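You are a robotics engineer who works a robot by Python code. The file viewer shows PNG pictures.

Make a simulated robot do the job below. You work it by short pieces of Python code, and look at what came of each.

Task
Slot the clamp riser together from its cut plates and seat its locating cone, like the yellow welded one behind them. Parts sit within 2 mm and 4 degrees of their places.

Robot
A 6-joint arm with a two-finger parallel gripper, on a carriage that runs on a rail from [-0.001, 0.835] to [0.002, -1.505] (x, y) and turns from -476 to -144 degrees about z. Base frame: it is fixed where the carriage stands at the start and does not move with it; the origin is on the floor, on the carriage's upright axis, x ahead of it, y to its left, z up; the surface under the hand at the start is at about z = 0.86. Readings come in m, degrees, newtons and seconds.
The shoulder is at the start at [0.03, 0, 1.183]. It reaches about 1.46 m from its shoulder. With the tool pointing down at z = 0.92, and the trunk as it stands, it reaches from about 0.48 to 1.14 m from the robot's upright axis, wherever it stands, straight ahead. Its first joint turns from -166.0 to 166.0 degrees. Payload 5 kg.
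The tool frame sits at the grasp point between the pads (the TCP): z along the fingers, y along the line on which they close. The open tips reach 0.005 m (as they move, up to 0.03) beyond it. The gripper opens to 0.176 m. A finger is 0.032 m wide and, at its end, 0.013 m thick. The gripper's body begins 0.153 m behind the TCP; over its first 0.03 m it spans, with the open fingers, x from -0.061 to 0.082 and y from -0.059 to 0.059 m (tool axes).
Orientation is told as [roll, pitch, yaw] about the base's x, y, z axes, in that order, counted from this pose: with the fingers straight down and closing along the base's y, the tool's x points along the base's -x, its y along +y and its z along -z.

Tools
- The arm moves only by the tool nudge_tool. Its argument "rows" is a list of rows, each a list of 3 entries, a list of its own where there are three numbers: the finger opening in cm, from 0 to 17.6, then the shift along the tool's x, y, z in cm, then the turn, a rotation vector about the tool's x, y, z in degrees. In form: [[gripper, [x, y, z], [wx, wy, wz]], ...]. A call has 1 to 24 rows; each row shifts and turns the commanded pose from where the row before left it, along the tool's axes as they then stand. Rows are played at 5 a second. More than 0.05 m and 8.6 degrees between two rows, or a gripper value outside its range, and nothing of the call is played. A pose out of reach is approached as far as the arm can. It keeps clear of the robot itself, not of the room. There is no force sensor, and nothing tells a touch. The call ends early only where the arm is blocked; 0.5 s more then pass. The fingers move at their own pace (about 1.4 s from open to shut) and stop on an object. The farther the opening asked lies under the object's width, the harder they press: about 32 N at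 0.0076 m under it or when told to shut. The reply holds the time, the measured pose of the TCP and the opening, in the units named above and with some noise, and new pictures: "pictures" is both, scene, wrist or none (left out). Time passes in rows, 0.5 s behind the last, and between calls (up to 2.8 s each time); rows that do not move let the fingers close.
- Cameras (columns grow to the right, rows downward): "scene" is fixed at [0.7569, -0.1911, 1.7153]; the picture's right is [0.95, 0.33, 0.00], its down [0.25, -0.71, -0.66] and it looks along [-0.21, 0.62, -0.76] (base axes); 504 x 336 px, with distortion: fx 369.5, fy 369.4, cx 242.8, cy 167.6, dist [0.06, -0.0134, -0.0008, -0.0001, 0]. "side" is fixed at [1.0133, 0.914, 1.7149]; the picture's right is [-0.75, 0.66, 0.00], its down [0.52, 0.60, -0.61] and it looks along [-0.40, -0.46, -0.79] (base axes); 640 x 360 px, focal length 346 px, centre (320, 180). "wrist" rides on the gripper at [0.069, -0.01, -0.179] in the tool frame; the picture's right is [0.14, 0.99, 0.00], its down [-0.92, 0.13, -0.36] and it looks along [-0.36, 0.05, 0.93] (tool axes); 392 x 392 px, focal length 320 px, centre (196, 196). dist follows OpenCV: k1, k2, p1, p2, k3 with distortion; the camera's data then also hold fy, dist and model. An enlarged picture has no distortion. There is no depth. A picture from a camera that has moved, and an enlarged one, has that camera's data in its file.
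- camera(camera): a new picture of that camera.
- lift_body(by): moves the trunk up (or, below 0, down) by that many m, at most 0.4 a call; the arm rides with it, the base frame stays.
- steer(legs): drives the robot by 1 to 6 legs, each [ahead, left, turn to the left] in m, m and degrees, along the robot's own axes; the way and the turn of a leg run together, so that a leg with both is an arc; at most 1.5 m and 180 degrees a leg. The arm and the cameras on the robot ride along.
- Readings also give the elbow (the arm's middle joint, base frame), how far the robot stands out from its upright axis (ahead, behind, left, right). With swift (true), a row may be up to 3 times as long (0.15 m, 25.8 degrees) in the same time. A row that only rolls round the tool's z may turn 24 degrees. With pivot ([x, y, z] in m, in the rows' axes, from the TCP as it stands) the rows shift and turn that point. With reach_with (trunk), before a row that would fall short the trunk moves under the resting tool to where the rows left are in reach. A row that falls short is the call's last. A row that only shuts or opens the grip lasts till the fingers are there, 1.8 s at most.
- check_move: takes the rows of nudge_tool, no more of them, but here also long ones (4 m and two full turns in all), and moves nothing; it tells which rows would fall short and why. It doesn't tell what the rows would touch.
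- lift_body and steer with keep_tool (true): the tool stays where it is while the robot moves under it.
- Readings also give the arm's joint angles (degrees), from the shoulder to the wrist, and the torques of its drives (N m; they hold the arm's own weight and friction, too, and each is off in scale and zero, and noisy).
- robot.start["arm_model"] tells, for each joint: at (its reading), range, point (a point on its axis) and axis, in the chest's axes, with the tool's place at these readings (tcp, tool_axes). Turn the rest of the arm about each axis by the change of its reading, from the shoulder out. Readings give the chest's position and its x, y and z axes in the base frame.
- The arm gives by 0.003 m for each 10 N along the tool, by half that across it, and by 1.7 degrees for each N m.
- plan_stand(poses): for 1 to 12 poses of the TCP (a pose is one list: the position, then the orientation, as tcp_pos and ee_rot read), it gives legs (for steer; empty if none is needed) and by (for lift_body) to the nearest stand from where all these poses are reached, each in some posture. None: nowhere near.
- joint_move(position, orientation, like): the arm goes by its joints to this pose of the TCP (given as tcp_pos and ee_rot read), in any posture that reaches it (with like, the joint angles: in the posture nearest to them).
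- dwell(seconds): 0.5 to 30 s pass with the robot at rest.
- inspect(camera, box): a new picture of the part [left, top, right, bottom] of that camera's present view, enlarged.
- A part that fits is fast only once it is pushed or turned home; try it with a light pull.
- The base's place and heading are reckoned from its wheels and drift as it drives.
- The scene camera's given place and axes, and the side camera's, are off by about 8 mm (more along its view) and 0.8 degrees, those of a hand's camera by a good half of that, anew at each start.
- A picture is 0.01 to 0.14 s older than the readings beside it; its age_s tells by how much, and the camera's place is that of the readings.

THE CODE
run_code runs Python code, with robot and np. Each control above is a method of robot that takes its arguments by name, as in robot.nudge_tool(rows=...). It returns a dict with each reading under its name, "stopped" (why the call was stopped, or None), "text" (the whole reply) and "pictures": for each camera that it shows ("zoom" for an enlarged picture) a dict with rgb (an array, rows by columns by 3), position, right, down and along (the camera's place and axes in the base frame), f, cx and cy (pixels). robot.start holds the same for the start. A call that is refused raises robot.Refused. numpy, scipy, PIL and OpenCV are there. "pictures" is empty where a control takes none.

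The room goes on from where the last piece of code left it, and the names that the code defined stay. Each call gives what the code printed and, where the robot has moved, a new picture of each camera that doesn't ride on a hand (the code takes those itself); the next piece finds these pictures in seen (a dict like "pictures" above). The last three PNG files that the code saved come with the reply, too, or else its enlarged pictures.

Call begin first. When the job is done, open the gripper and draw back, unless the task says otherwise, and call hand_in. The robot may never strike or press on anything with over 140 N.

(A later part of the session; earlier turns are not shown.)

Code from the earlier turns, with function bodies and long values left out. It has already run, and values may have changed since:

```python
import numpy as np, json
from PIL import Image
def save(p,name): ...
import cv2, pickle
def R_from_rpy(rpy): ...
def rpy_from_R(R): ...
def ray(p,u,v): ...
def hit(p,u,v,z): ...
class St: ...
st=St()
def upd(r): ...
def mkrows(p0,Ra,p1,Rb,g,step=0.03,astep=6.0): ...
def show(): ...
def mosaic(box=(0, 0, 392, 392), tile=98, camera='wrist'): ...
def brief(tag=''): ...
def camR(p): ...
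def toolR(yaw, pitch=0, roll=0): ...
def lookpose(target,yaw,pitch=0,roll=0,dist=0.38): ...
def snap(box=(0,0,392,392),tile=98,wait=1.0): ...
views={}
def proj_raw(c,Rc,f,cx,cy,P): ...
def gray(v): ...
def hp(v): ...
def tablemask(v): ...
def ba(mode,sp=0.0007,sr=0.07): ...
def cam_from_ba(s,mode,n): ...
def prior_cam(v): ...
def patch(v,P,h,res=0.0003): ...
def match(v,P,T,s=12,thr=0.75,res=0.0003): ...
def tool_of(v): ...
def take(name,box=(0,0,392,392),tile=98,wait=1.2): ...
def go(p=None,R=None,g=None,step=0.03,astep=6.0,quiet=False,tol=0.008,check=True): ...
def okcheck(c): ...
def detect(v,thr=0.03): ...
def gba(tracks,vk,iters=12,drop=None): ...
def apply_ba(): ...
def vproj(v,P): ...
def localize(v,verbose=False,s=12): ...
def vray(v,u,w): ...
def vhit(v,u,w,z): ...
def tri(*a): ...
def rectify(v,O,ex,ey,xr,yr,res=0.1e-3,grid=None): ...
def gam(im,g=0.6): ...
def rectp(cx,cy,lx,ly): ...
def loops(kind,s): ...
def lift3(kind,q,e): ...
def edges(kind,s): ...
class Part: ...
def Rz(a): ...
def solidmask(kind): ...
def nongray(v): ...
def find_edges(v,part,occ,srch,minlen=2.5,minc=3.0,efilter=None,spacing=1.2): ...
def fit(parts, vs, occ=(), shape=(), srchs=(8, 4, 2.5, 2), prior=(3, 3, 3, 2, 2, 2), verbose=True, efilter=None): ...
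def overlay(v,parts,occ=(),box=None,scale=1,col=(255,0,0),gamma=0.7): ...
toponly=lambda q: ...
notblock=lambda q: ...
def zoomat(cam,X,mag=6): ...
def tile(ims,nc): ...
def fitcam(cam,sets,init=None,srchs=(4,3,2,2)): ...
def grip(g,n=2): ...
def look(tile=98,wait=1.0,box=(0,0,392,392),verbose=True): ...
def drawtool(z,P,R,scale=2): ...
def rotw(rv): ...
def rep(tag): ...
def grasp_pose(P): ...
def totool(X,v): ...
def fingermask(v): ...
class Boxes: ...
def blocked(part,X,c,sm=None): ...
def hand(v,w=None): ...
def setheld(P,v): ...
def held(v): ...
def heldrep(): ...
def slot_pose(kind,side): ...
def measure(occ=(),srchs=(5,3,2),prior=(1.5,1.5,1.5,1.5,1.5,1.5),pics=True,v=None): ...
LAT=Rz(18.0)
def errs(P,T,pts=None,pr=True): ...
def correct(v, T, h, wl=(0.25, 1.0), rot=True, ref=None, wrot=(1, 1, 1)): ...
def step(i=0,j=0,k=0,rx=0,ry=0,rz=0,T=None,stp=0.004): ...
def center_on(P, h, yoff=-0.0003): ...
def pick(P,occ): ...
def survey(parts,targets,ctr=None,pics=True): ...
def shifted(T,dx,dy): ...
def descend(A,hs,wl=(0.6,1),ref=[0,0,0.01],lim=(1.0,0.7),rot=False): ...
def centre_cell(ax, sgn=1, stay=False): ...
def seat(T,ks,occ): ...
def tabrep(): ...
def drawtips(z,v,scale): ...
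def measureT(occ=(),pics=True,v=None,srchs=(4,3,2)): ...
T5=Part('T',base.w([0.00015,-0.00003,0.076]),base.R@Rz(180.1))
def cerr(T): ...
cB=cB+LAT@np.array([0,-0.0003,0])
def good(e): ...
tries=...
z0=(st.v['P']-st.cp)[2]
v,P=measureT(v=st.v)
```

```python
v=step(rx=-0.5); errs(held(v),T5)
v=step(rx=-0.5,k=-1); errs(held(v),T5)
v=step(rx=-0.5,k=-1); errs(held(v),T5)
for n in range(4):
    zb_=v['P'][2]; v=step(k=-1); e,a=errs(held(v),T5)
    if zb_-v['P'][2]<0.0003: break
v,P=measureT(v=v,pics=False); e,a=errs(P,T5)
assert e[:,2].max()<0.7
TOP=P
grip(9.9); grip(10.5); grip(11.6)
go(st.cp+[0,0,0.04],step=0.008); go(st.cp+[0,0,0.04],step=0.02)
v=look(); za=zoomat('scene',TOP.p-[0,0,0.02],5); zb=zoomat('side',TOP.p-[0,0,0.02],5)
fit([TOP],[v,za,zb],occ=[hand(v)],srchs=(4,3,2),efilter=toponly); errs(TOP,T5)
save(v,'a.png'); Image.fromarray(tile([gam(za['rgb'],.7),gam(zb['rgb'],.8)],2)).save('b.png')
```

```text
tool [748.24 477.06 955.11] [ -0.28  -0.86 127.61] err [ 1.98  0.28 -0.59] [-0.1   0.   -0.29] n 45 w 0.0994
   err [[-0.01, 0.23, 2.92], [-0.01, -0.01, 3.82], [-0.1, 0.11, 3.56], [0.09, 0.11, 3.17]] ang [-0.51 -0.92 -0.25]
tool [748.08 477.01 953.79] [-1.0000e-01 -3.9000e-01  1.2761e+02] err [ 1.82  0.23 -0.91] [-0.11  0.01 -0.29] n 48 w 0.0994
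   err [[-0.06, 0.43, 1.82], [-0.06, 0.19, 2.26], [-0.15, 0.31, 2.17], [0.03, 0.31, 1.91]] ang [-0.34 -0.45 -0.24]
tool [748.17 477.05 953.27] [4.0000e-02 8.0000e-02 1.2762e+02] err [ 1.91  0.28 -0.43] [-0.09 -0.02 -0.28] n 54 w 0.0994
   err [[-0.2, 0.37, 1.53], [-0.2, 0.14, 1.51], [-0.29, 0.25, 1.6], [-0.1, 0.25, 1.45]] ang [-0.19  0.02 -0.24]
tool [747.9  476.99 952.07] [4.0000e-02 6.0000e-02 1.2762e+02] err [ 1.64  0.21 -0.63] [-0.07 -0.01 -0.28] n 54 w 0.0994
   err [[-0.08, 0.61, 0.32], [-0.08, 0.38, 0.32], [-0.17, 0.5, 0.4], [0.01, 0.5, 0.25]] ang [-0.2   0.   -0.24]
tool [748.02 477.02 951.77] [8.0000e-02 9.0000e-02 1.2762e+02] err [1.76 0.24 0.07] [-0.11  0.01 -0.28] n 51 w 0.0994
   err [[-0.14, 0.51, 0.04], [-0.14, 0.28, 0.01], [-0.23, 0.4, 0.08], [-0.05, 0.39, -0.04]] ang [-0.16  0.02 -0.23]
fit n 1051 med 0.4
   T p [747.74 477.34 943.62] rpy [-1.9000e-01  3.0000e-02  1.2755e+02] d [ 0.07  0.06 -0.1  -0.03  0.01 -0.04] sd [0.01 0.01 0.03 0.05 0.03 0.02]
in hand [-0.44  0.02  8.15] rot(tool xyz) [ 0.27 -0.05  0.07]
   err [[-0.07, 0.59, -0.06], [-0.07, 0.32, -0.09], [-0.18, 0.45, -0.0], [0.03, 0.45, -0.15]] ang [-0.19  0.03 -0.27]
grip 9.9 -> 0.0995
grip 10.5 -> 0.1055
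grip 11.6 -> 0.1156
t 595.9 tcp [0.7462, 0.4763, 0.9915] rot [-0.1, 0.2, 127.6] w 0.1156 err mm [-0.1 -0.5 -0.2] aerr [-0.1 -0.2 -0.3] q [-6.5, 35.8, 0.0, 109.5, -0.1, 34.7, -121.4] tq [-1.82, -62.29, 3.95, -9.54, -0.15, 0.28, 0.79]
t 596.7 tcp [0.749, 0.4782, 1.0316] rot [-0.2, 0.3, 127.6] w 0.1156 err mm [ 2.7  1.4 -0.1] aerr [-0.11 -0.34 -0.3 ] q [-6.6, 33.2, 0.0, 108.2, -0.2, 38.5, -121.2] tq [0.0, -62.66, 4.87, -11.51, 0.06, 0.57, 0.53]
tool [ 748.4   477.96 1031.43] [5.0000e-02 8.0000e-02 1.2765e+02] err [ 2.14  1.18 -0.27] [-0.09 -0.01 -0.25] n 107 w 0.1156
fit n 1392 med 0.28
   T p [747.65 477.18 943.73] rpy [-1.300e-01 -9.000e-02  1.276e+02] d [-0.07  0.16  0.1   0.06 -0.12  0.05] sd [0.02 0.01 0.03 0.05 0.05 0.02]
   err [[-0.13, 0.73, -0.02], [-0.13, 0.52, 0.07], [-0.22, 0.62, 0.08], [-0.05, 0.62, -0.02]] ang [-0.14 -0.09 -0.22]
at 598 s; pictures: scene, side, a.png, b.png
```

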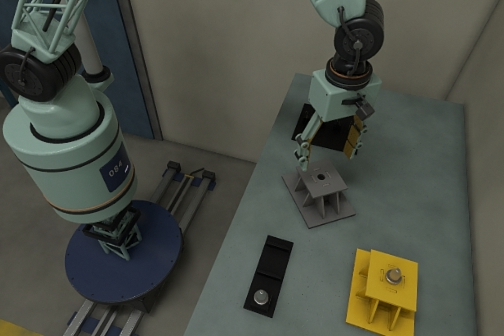

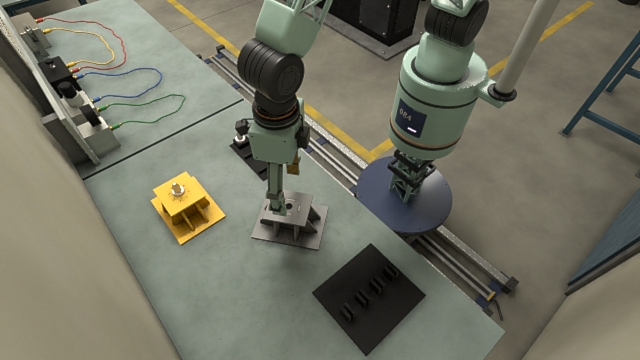

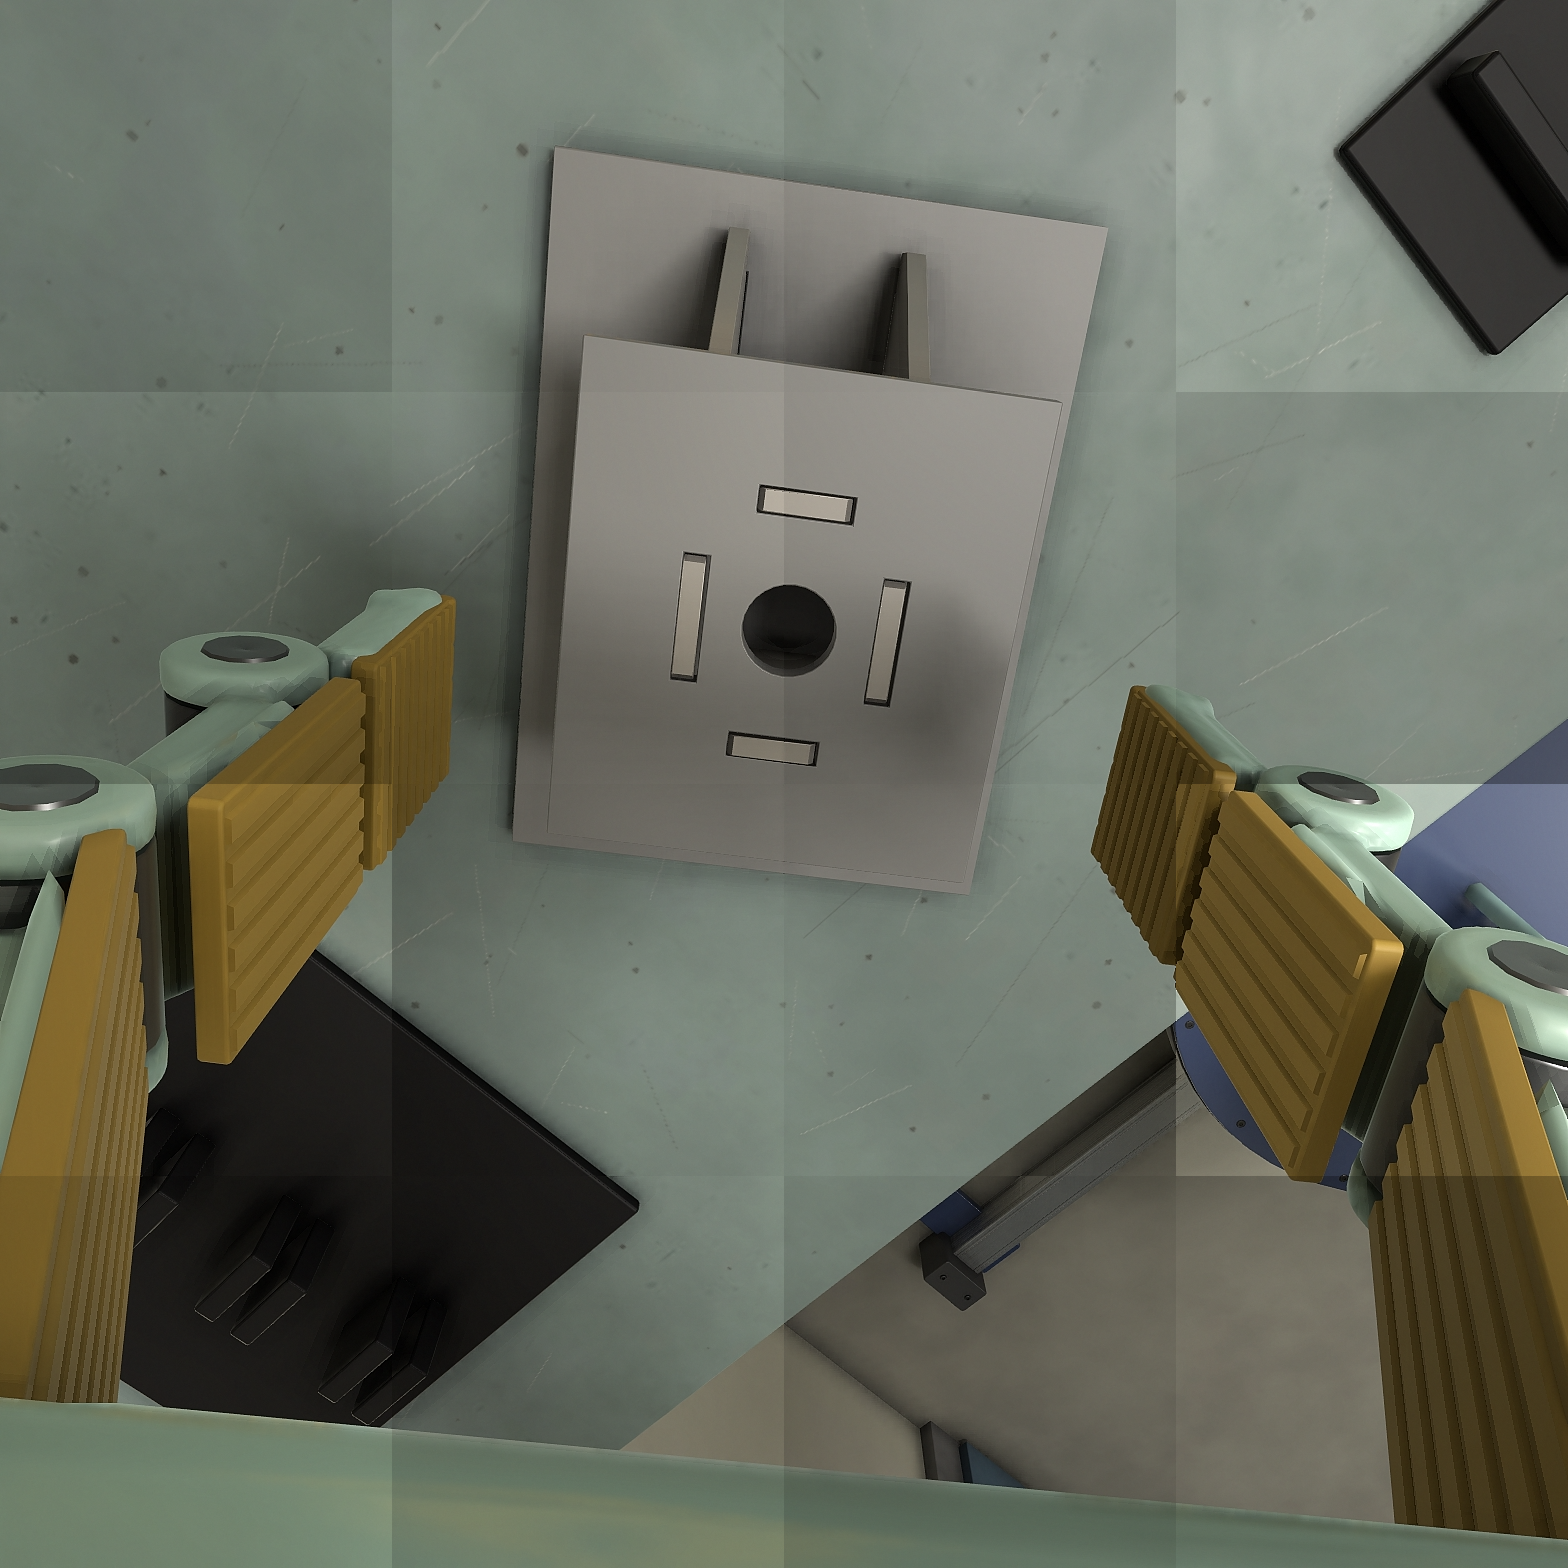

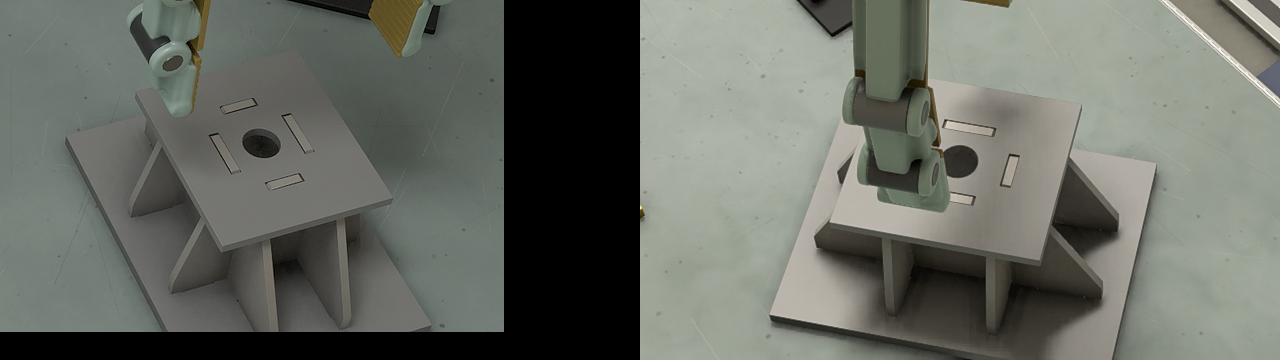

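```python
st.cp=st.cp+np.array([0.0018,0.0006,-0.0002])
C0=np.array([0.6883,0.1309,0.9])
go([0.71,0.30,1.06],toolR(60),step=0.03)
go([0.63,0.135,1.02],toolR(0,-12)); c1=look()
go([0.688,0.131,1.0],toolR(0)); c2=look()
go([0.688,0.19,1.0],toolR(-90,-15)); c3=look()
def sideview(v,C):
    d=(C-v['c']); d[2]=0; d/=np.linalg.norm(d); ex=np.cross(d,[0,0,1])
    return gam(rectify(v,[C[0],C[1],0.86],ex,[0,0,1],(-0.025,0.025),(0.0,0.085),0.1e-3,0.005),0.7)
Image.fromarray(tile([sideview(v,C0) for v in (c1,c3,views['t2'])],3)).save('a.png')
def crop(v,X,h=130,s=3):
    u=vproj(v,X)[0].astype(int); return cv2.resize(gam(v['rgb'][u[1]-h:u[1]+h,u[0]-h:u[0]+h],0.7),None,fx=s,fy=s,interpolation=cv2.INTER_CUBIC)
Image.fromarray(tile([crop(v,C0,130,2) for v in (c1,c2,c3)],3)).save('b.png')
for v in (c1,c2,c3): print(vproj(v,C0)[0].astype(int))
```

```text
t 600.7 tcp [0.7075, 0.3002, 1.0594] rot [0.2, -0.1, 59.6] w 0.1156 err mm [-2.5  0.2 -0.6] aerr [ 0.19  0.12 -0.4 ] q [8.1, 29.2, 0.0, 111.9, 0.2, 39.0, -68.2] tq [-0.72, -57.65, 3.89, -10.87, 0.13, 0.45, 0.58]
t 603.3 tcp [0.6265, 0.1355, 1.0202] rot [0.2, -12.2, -0.6] w 0.1156 err mm [-3.5  0.5  0.2] aerr [ 0.19 -0.2  -0.56] q [26.3, 27.0, 0.0, 125.8, 18.7, 17.1, -43.6] tq [1.53, -52.24, 4.5, -7.31, 1.36, -0.07, 0.17]
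tool [ 627.15  135.48 1019.54] [ -0.17 -12.01  -0.23] err [-2.85  0.48 -0.46] [-0.17 -0.01 -0.27] n 46 w 0.1156
t 605.4 tcp [0.6856, 0.1312, 0.9992] rot [-0.1, 0.2, -0.4] w 0.1156 err mm [-2.4  0.2 -0.8] aerr [-0.1  0.2 -0.4] q [21.9, 34.5, 0.0, 110.8, -0.3, 34.9, -21.6] tq [-0.42, -63.43, 4.35, -10.71, 0.2, 0.54, 0.6]
tool [ 684.84  131.2  1000.54] [-0.06  0.06 -0.3 ] err [-3.16  0.2   0.54] [-0.06  0.06 -0.3 ] n 36 w 0.1156
t 610.3 tcp [0.6847, 0.1904, 0.9999] rot [-0.2, -15.0, -90.2] w 0.1152 err mm [-3.3  0.4 -0.1] aerr [ 0.    0.19 -0.25] q [10.3, 33.1, 0.0, 116.7, -29.6, 31.0, 105.2] tq [0.05, -58.12, 5.89, -10.44, -0.07, 0.59, 0.62]
tool [685.68 190.15 999.71] [-1.000e-02 -1.496e+01 -9.019e+01] err [-2.32  0.15 -0.29] [ 0.04  0.01 -0.19] n 5 w 0.1155
[750 716]
[781 631]
[778 729]
at 611 s; pictures: scene, side, a.png, b.png
```

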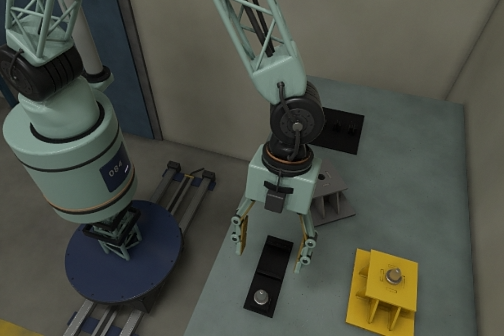

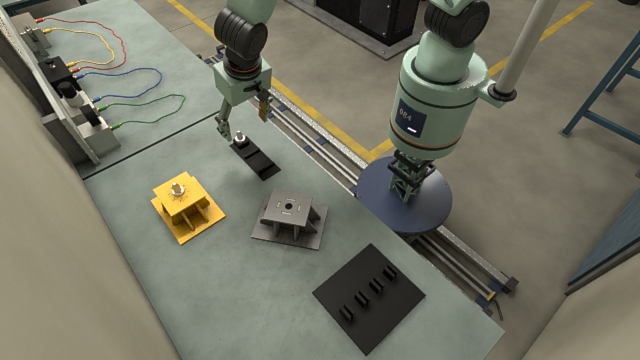

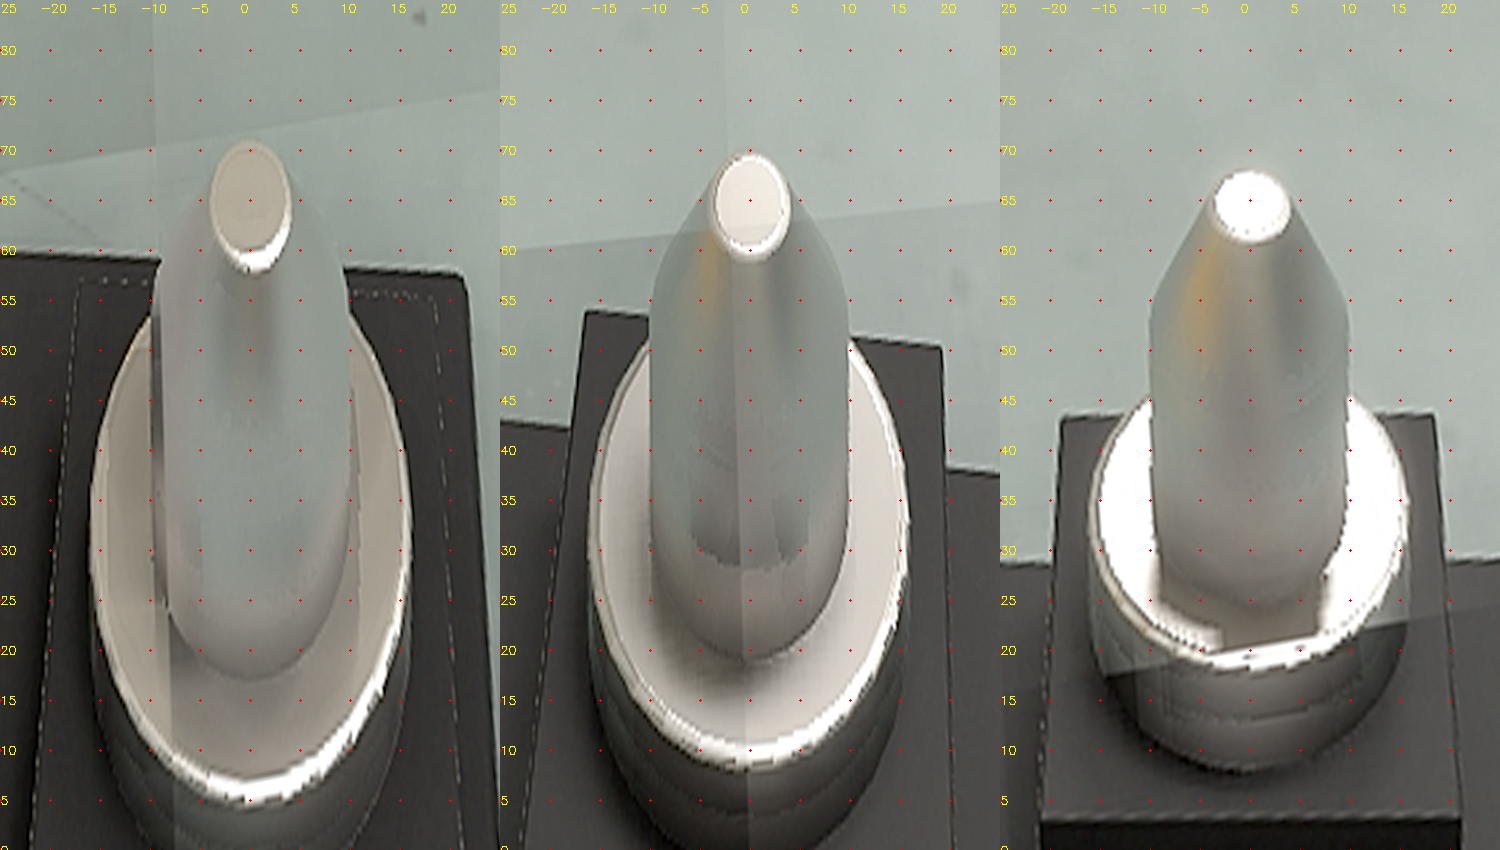

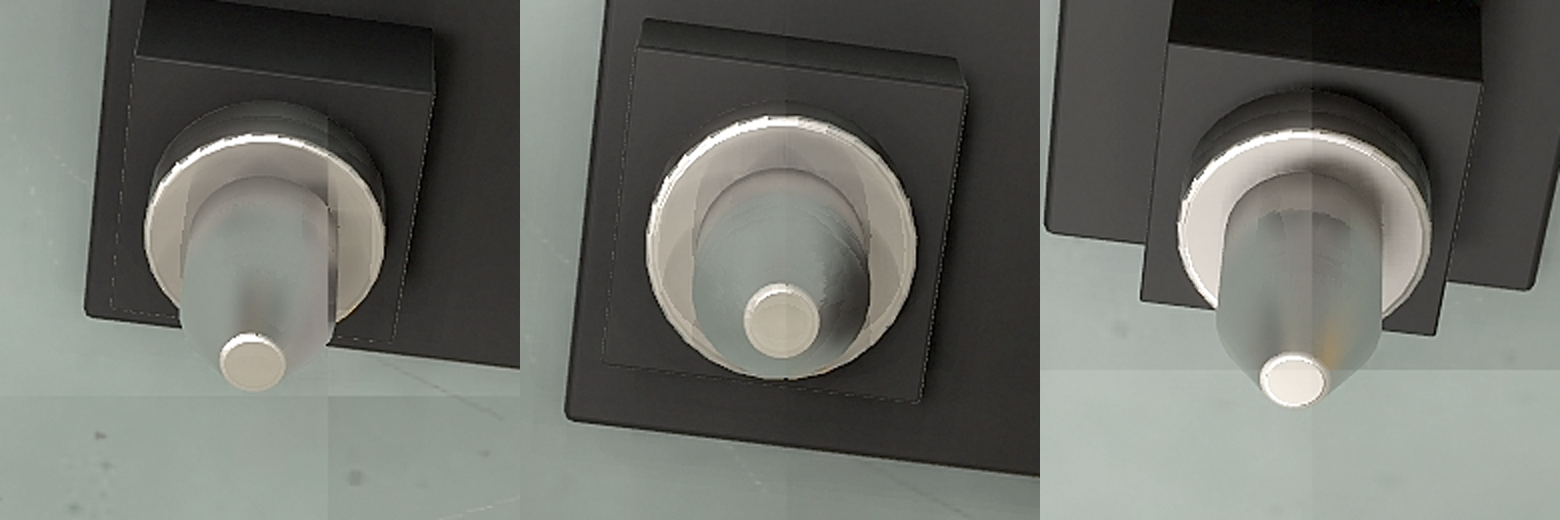

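```python
st.cp=st.cp+np.array([-0.0027,0.0002,0.0]); st.cR=rotw([0,0,-0.25])@st.cR
go([0.688,0.16,1.02],toolR(-20)); go([0.6883,0.1309,1.0],toolR(75)); grip(3.6)
CONE=Part('C',[0.68825,0.1309,0.884],Rz(75))   # origin: underside of the collar
go(CONE.p+[0,0,0.075],step=0.01); v=center_on(CONE,0.075)
go(st.cp+[0,0,-0.036],step=0.006); v=center_on(CONE,0.039); vb=v
def rings(P): 
    an=np.arange(48)*np.pi/24; c=np.column_stack([np.cos(an),np.sin(an),0*an])
    return [P.w(c*r*1e-3+[0,0,z*1e-3]) for r,z in [(16,9.3),(4,40.6),(16,0.5),(10,-12)]]
def drawcone(z,P,box=None,s=2,n=4):
    H,W=z['rgb'].shape[:2]; l,t,r,b=box or (0,0,W,H)
    im=np.ascontiguousarray(cv2.resize(gam(z['rgb'][t:b,l:r],0.7),None,fx=s,fy=s,interpolation=cv2.INTER_CUBIC))
    for X in rings(P)[:n]:
        for u in (vproj(z,X)-[l,t]+0.5)*s-0.5: cv2.circle(im,(int(u[0]*16),int(u[1]*16)),12,(255,0,0),-1,cv2.LINE_AA,4)
    return im
za=zoomat('scene',CONE.w([0,0,0.03]),6); zb=zoomat('side',CONE.w([0,0,0.03]),6)
Image.fromarray(drawcone(v,CONE,(600,500,1000,950),2,2)).save('a.png'); Image.fromarray(tile([drawcone(za,CONE,None,1.5,2),drawcone(zb,CONE,None,1.5,3)],2)).save('b.png')
```

```text
t 614.1 tcp [0.6893, 0.1594, 1.0209] rot [0.1, -0.4, -19.7] w 0.1155 err mm [ 1.3 -0.6  0.9] aerr [-0.04 -0.41  0.3 ] q [19.7, 32.5, 0.0, 111.5, 0.2, 35.6, -0.5] tq [-1.23, -59.83, 3.89, -10.54, 0.17, 0.27, 0.68]
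t 617.7 tcp [0.688, 0.133, 0.9997] rot [0.1, 0.0, 74.9] w 0.1152 err mm [-0.3  2.1 -0.3] aerr [ 0.03  0.1  -0.1 ] q [21.8, 34.6, 0.0, 110.5, -0.1, 34.9, -96.9] tq [-1.57, -63.68, 2.47, -10.9, 0.1, 0.51, 0.7]
grip 3.6 -> 0.0365
t 621.1 tcp [0.6887, 0.1313, 0.9596] rot [0.1, -0.1, 75.0] w 0.0365 err mm [0.4 0.4 0.6] aerr [0.12 0.07 0.  ] q [21.8, 37.5, 0.0, 111.4, -0.1, 31.2, -97.0] tq [0.71, -62.0, 4.49, -8.44, 0.47, 0.32, 0.4]
tool [688.51 130.64 959.94] [9.000e-02 7.000e-02 7.502e+01] err [ 0.26 -0.26  0.94] [-0.04  0.1   0.02] n 25 w 0.0365
   off [-0.18 -0.62  0.93] step [ 0.  1. -1.]
tool [688.15 131.54 958.9 ] [7.000e-02 5.000e-02 7.502e+01] err [ 0.21 -0.31  0.9 ] [-0.03  0.08  0.02] n 24 w 0.0365
   off [ 0.59 -0.04 -0.1 ] step [0. 0. 0.]
t 625.2 tcp [0.688, 0.1311, 0.9229] rot [0.1, -0.1, 75.0] w 0.0365 err mm [ 0.1 -0.8  0.9] aerr [0.12 0.07 0.  ] q [21.8, 40.2, 0.0, 112.1, -0.1, 27.8, -97.0] tq [-0.24, -62.81, 4.75, -7.88, 0.21, 0.36, 0.72]
tool [688.58 131.19 923.38] [7.000e-02 3.000e-02 7.501e+01] err [ 0.64 -0.66  1.38] [-0.01  0.08  0.01] n 8 w 0.0365
   off [ 0.37 -0.55  0.38] step [-1.  0.  0.]
tool [687.73 130.92 923.38] [ 0.1   0.1  75.02] err [ 0.74 -0.62  1.38] [-0.07  0.13  0.02] n 8 w 0.0365
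   off [-0.11  0.21  0.38] step [0. 0. 0.]
at 628 s; pictures: scene, side, a.png, b.png
```

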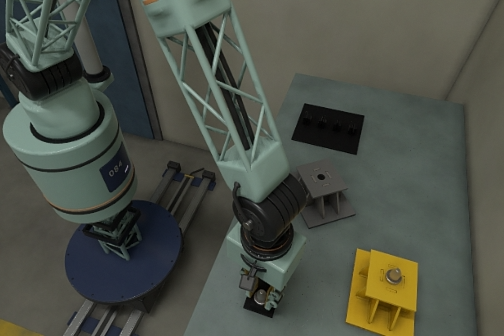

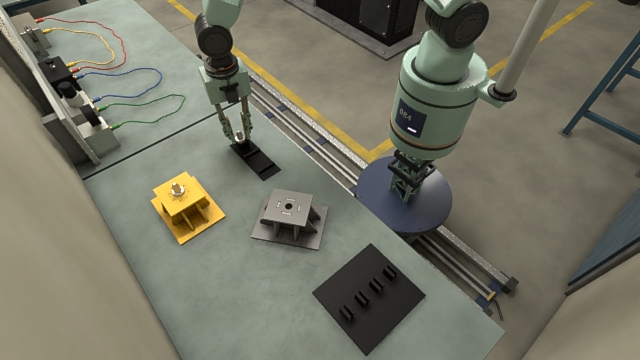

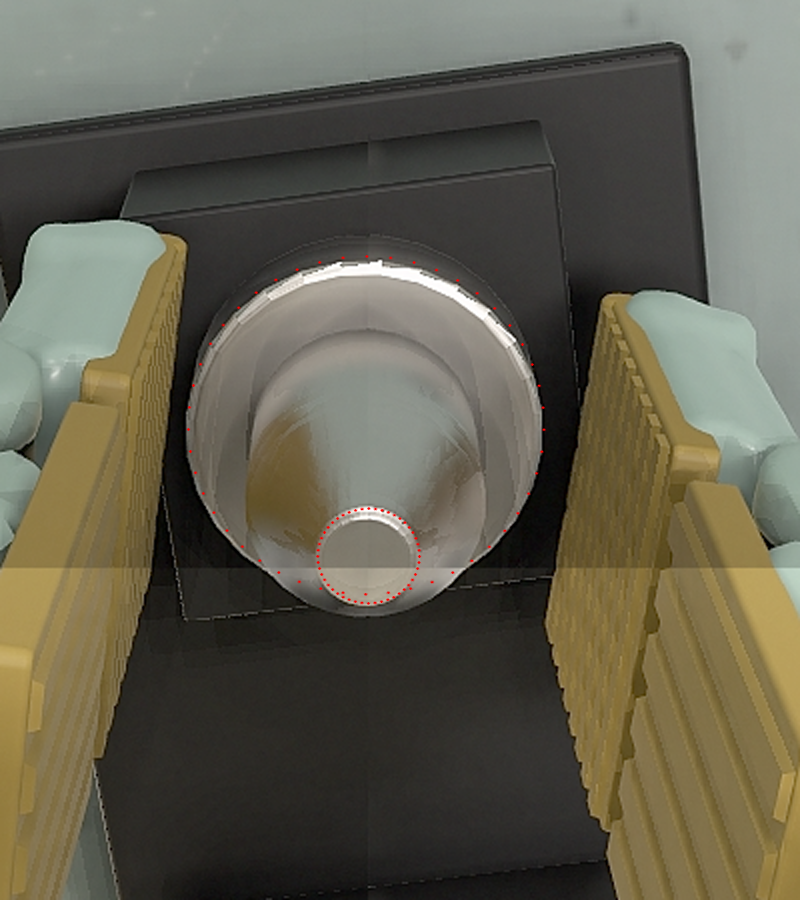

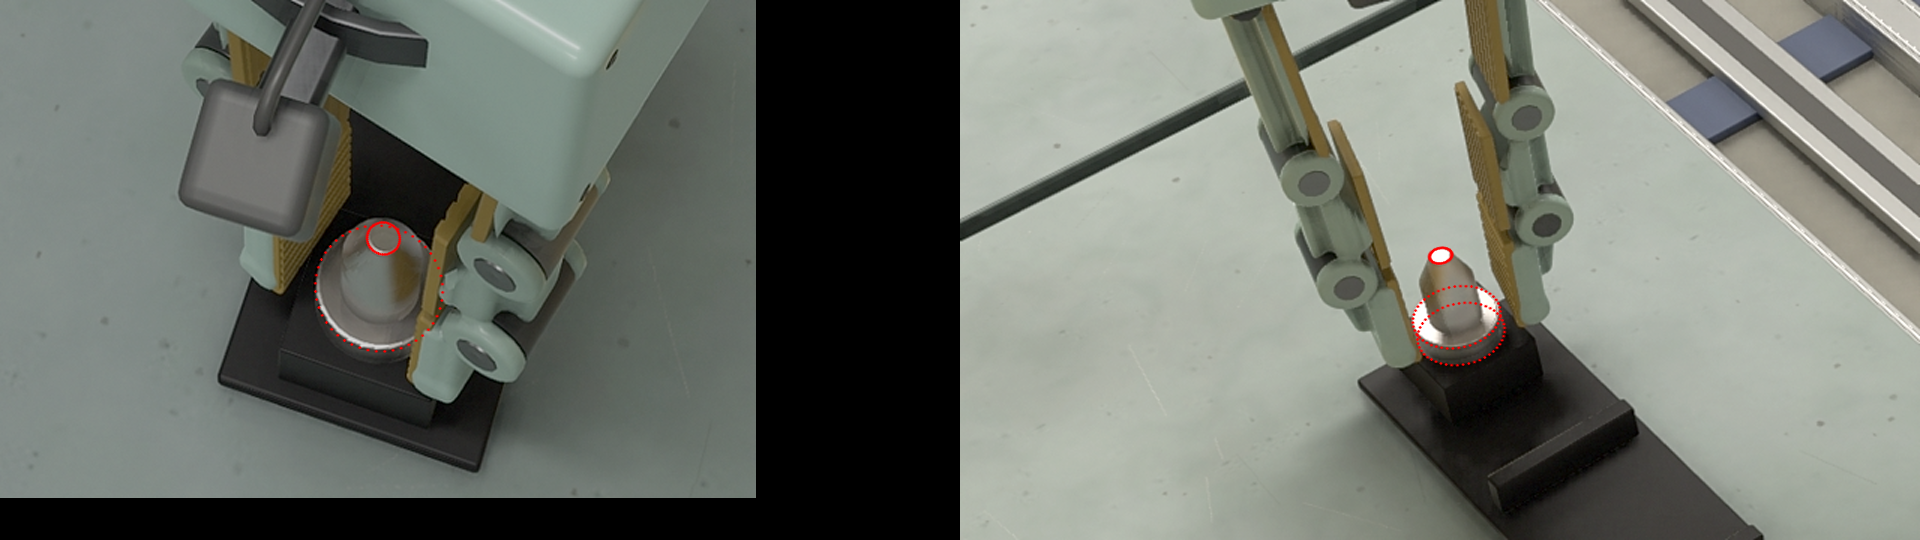

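```python
grip(2.4); grip(1.9); grip(1.0)
v=look(); setheld(CONE,v); heldrep(); vg=v
assert 0.016<st.w<0.022
go(st.cp+[0,0,0.025],step=0.004); go(st.cp+[0,0,0.085],step=0.015)
go(TOP.p+[0,0,0.039+0.05],toolR(75),step=0.02)
v=look(); P=held(v)
za=zoomat('scene',P.w([0,0,0.01]),6); zb=zoomat('side',P.w([0,0,0.01]),6)
Image.fromarray(tile([drawcone(vg,CONE,(650,550,950,880),2.5,2),drawcone(v,P,(650,550,950,880),2.5,2)],2)).save('a.png')
Image.fromarray(tile([drawcone(za,P,(150,60,350,280),4,3),drawcone(zb,P,(220,70,420,290),4,3)],2)).save('b.png')
```

```text
grip 2.4 -> 0.0236
grip 1.9 -> 0.0208
grip 1.0 -> 0.0197
tool [687.72 130.2  923.64] [ 1.000e-02 -2.000e-02  7.506e+01] err [ 0.73 -1.35  1.64] [0.02 0.01 0.06] n 8 w 0.0197
in hand [-0.81 -0.34 39.64] rot(tool xyz) [0.01 0.02 0.06]
t 635.6 tcp [0.6867, 0.1314, 0.9474] rot [0.0, -0.1, 75.0] w 0.0197 err mm [-0.3 -0.1  0.4] aerr [ 0.1  -0.03  0.  ] q [21.8, 38.3, 0.0, 111.9, -0.1, 29.9, -97.1] tq [0.68, -62.79, 4.93, -9.15, 0.38, 0.41, 0.58]
t 637.2 tcp [0.6872, 0.1321, 1.0322] rot [0.1, -0.1, 75.0] w 0.0197 err mm [0.2 0.6 0.2] aerr [0.12 0.07 0.  ] q [21.8, 32.4, 0.0, 109.6, -0.1, 38.1, -97.0] tq [-0.69, -62.65, 5.14, -11.94, 0.1, 0.26, 0.5]
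t 641.2 tcp [0.7483, 0.4772, 1.033] rot [0.1, 0.3, 75.0] w 0.0197 err mm [0.6 0.  0.3] aerr [-0.26  0.17 -0.  ] q [-6.6, 33.2, 0.0, 107.9, -0.4, 39.1, -68.4] tq [-0.06, -62.03, 5.52, -11.84, -0.34, 0.77, 1.11]
tool [ 747.72  476.32 1033.28] [1.200e-01 3.000e-02 7.505e+01] err [ 0.07 -0.86  0.55] [0.   0.12 0.05] n 131 w 0.0197
at 642 s; pictures: scene, side, a.png, b.png
```

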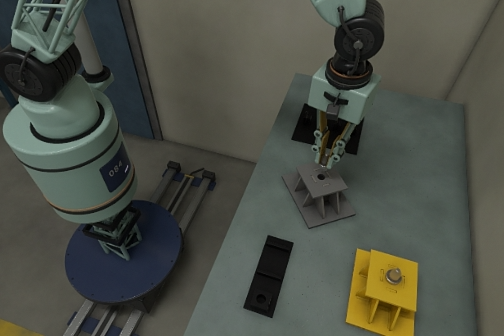

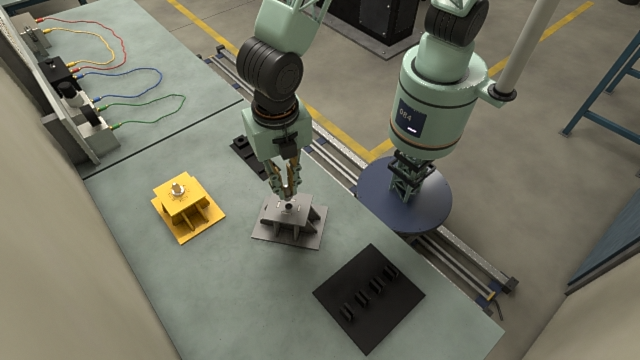

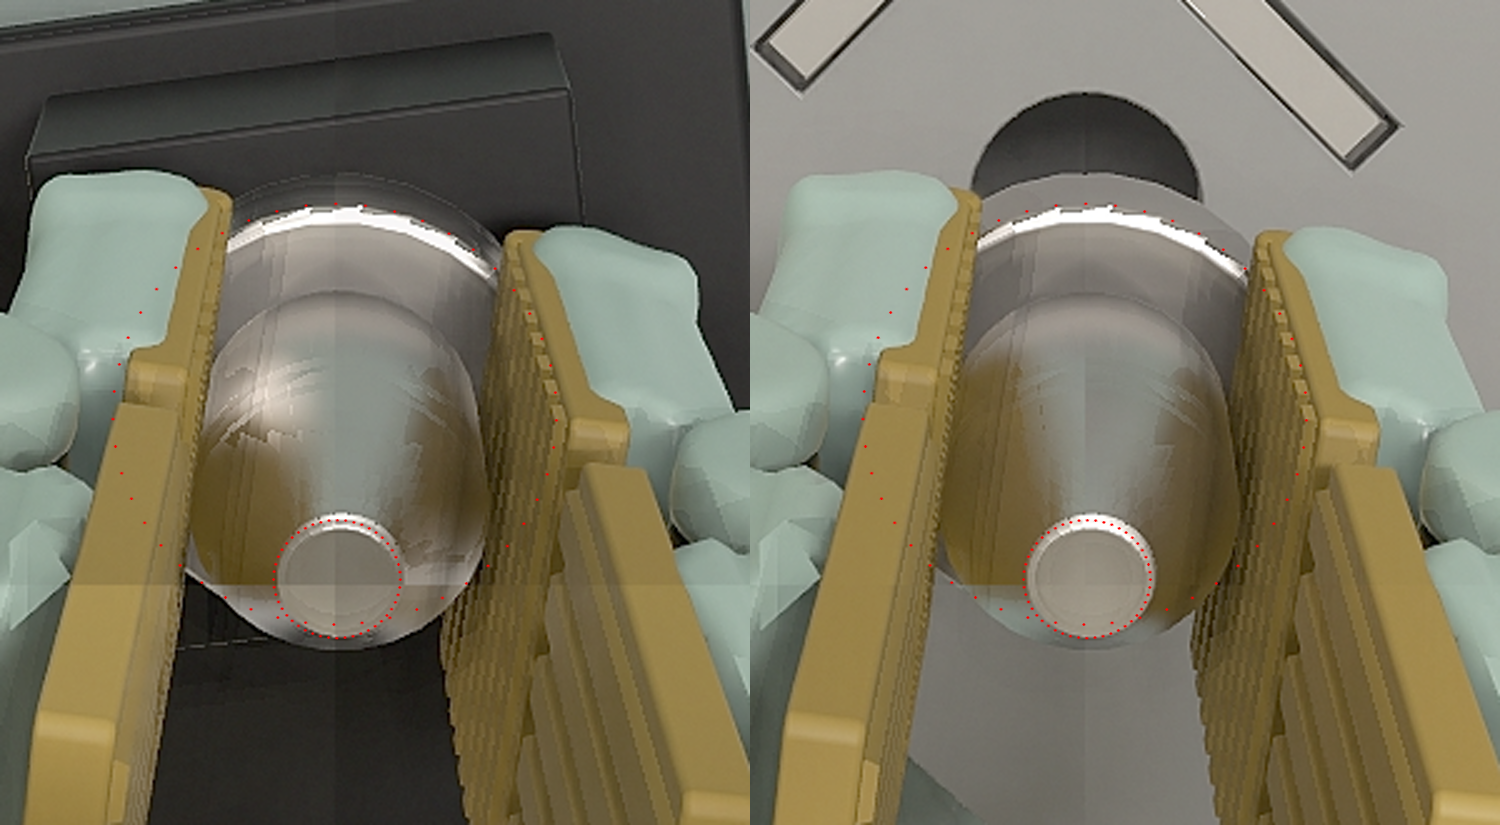

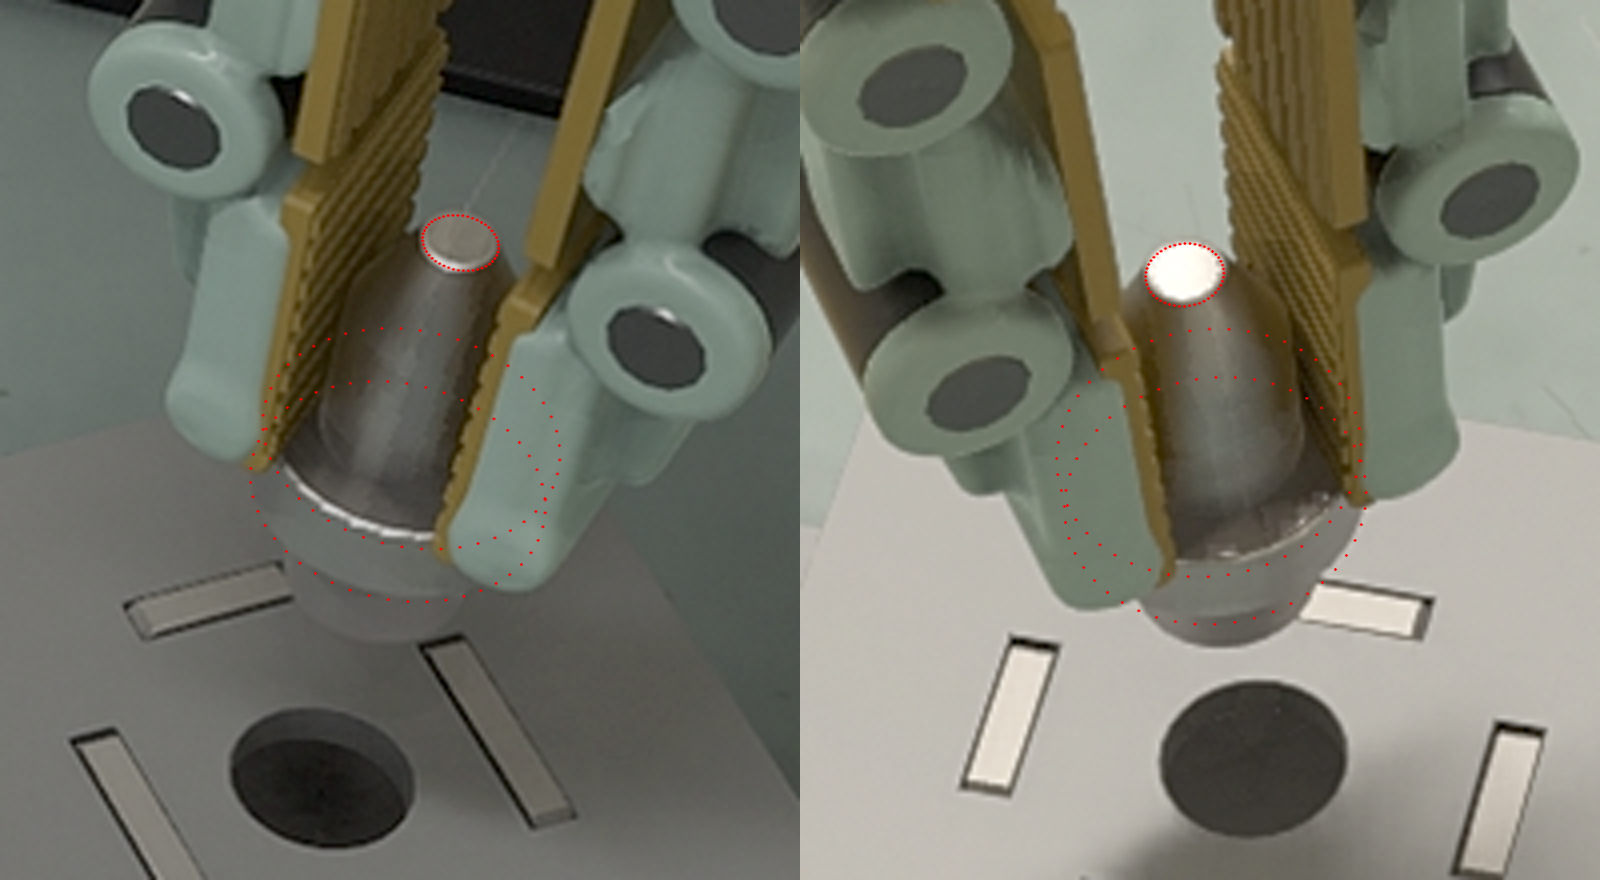

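```python
t2=Part('T',TOP.p,TOP.R); fit([t2],[v,za,zb],occ=[hand(v),Boxes(P.p,P.R,[((-17,-17,-16),(17,17,42))])],srchs=(3,2),efilter=toponly,prior=(1,1,0.2,0.05,0.05,1))
HOLE=Part('C',0.5*(TOP.p+t2.p),P.R*0+Rz(75))
def cstep(h):
    correct(st.v,HOLE,h*1e-3,wl=(1,1),ref=[0,0,-0.012],rot=False); v=look(); e,a=errs(held(v),HOLE,pts=[[0,0,-12],[0,0,2]]); return e
cstep(28); cstep(20)
v=st.v; P=held(v); za=zoomat('scene',P.w([0,0,0.0]),6); zb=zoomat('side',P.w([0,0,0.0]),6)
def shank(z,P,s=8):
    u=vproj(z,P.w([0,0,-0.008]))[0].astype(int); l,t=u[0]-55,u[1]-40
    im=np.ascontiguousarray(cv2.resize(gam(z['rgb'][t:t+100,l:l+110],0.7),None,fx=s,fy=s,interpolation=cv2.INTER_CUBIC))
    an=np.arange(24)*np.pi/12; c=np.column_stack([np.cos(an),np.sin(an),0*an])
    for r,zz,col in [(16,2,(255,255,0)),(10,-10,(255,0,0)),(10,-13,(0,0,255))]:
        for q in (vproj(z,P.w(c*r*1e-3+[0,0,zz*1e-3]))-[l,t]+0.5)*s-0.5: cv2.circle(im,(int(q[0]),int(q[1])),2,col,-1)
    for q in (vproj(z,HOLE.w(c*0.0105))-[l,t]+0.5)*s-0.5: cv2.circle(im,(int(q[0]),int(q[1])),2,(0,255,0),-1)
    return im
Image.fromarray(tile([shank(za,P),shank(zb,P)],2)).save('b.png')
```

```text
fit n 964 med 0.4
   T p [747.78 477.26 943.61] rpy [-1.9000e-01 -6.0000e-02  1.2755e+02] d [-0.01 -0.15 -0.12 -0.05  0.03 -0.06] sd [0.02 0.02 0.04 0.04 0.04 0.03]
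   step [  0.   0. -22.] turn [0. 0. 0.] predict [-0.09 -0.47 -0.03]
tool [ 748.04  476.33 1011.16] [1.200e-01 3.000e-02 7.505e+01] err [ 0.39 -0.84  0.43] [0.   0.12 0.05] n 133 w 0.0197
   err [[0.0, -0.78, 27.85], [0.02, -0.8, 27.85]] ang [ 0.11  0.05 -0.01]
   step [-1.  0. -8.] turn [0. 0. 0.] predict [-0.54  0.06 -0.15]
tool [ 747.22  476.03 1002.98] [1.200e-01 3.000e-02 7.505e+01] err [ 0.52 -0.84  0.25] [0.   0.12 0.05] n 130 w 0.0197
   err [[-0.5, -0.06, 19.67], [-0.49, -0.09, 19.67]] ang [ 0.11  0.04 -0.01]
at 647 s; pictures: scene, side, b.png
```

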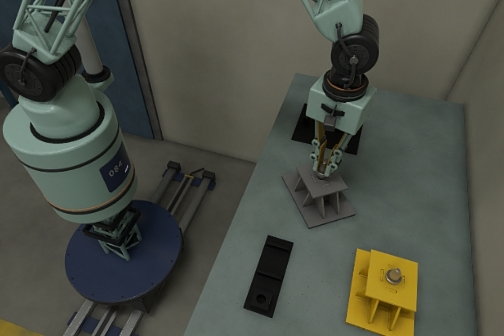

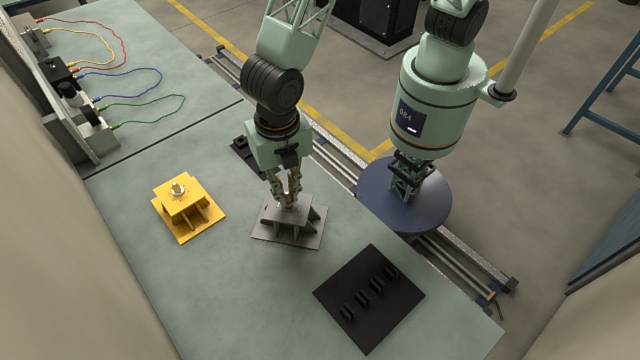

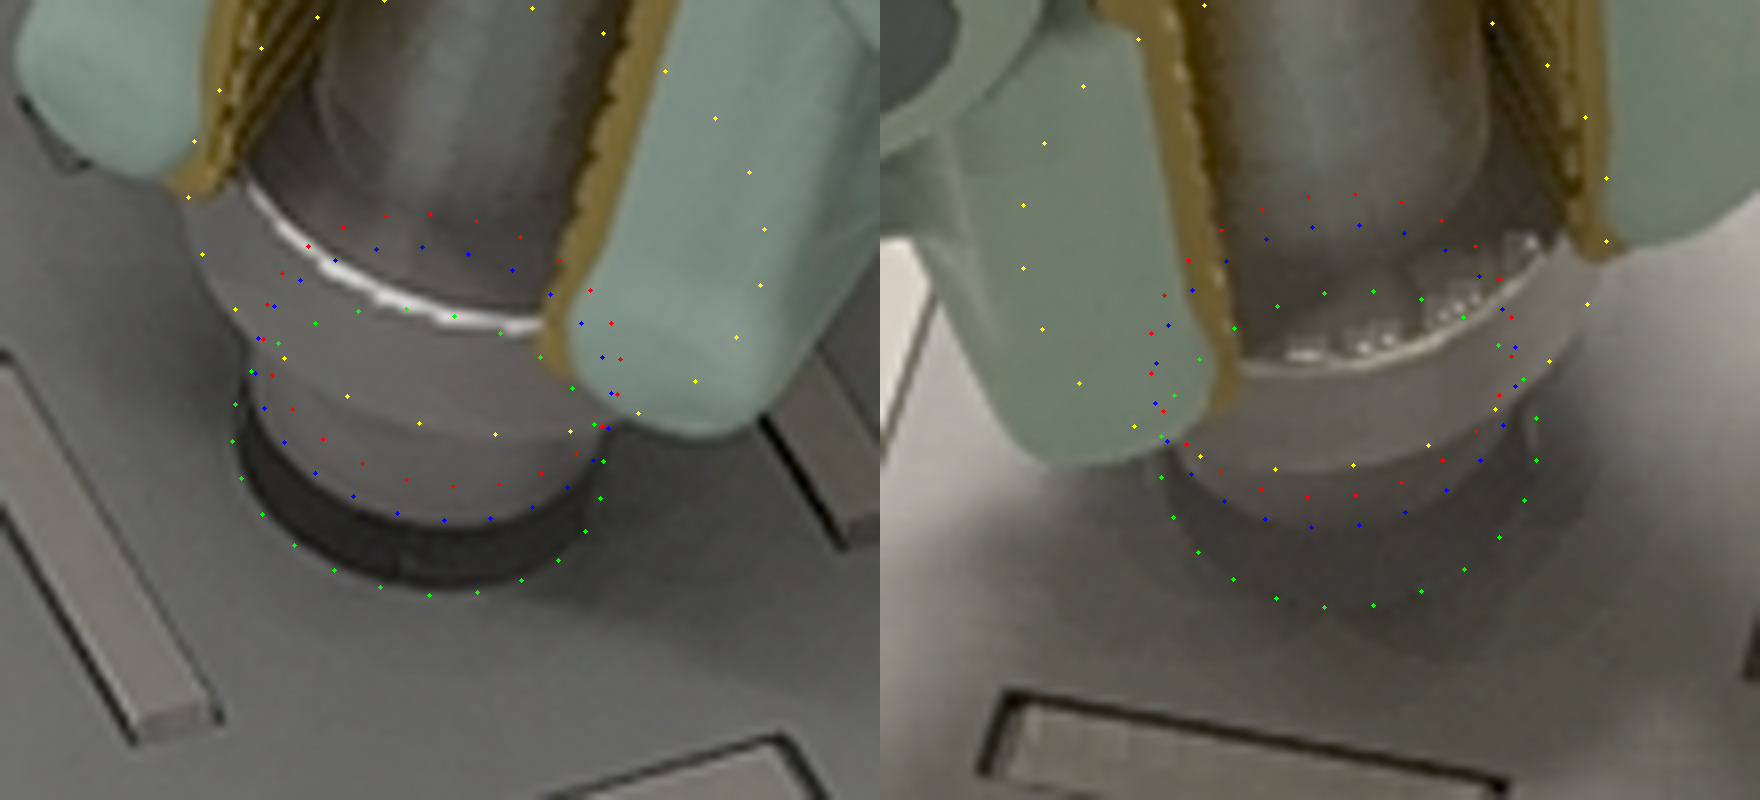

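```python
def ce(): return errs(held(st.v),HOLE,pts=[[0,0,-14]],pr=False)[0][0]
def cstep(h):
    correct(st.v,HOLE,h*1e-3,wl=(1,1),ref=[0,0,-0.014],rot=False); look(verbose=False); e=ce(); print(e.round(2)); return e
e=cstep(17.5)
if np.hypot(*e[:2])>0.35:
    # half a degree of tilt moves the shank's end by 0.47 mm
    d=-(HOLE.R@[e[0],e[1],0])@LAT; best=None
    for i in(-1,0,1):
        for j in(-1,0,1):
            for a in(-1,0,1):
                for b in(-1,0,1):
                    r_=np.array([i-0.468*b,j+0.468*a])-d[:2]; c=r_@r_+0.02*(abs(a)+abs(b))+0.01*(abs(i)+abs(j))
                    if best is None or c<best[0]: best=(c,i,j,a,b)
    print(best); v=step(i=best[1],j=best[2],rx=0.5*best[3],ry=0.5*best[4]); e=ce(); print(e.round(2))
if np.hypot(*e[:2])<0.45:
    z0=(st.v['P']-st.cp)[2]
    for k in [-2,-1,-1,-1,-2]:
        v=step(k=k); lag=((v['P']-st.cp)[2]-z0)*1e3; print(ce().round(2),'lag',round(lag,2))
        if lag>1.1: break
v=st.v; P=held(v); za=zoomat('scene',P.p,6); zb=zoomat('side',P.p,6)
Image.fromarray(tile([shank(za,P,6),shank(zb,P,6)],2)).save('b.png'); Image.fromarray(drawcone(v,P,(650,550,950,880),2.5,2)).save('a.png')
```

```text
step [ 0.  0. -2.] turn [0. 0. 0.] predict [-0.5  -0.06  0.17]
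[-0.48 -0.1  18.16]
(np.float64(0.051765624809327476), 0, 0, 1, 0)
tool [ 747.35  476.01 1000.97] [ 0.4  -0.39 75.05] err [ 0.64 -0.86  0.24] [0.   0.13 0.05] n 125 w 0.0197
[-0.09  0.07 17.67]
tool [747.53 476.08 998.64] [ 0.4  -0.38 75.05] err [ 0.83 -0.79 -0.08] [-0.    0.13  0.05] n 125 w 0.0197
[ 0.02 -0.08 15.34] lag -0.33
tool [747.54 476.14 997.53] [ 0.4  -0.38 75.05] err [ 0.84 -0.73 -0.19] [-0.    0.14  0.05] n 121 w 0.0197
[ 0.08 -0.07 14.23] lag -0.44
tool [747.58 476.14 997.06] [ 0.41 -0.39 75.05] err [ 0.88 -0.73  0.33] [0.01 0.14 0.05] n 126 w 0.0197
[ 0.09 -0.11 13.75] lag 0.09
tool [747.23 476.13 995.69] [ 0.4  -0.4  75.05] err [ 0.52 -0.74 -0.03] [0.01 0.13 0.05] n 118 w 0.0197
[-0.    0.22 12.39] lag -0.28
tool [747.25 476.17 994.15] [ 0.4  -0.38 75.05] err [ 0.55 -0.69  0.42] [-0.    0.14  0.05] n 124 w 0.0197
[ 0.03  0.21 10.84] lag 0.17
at 657 s; pictures: scene, side, b.png, a.png
```

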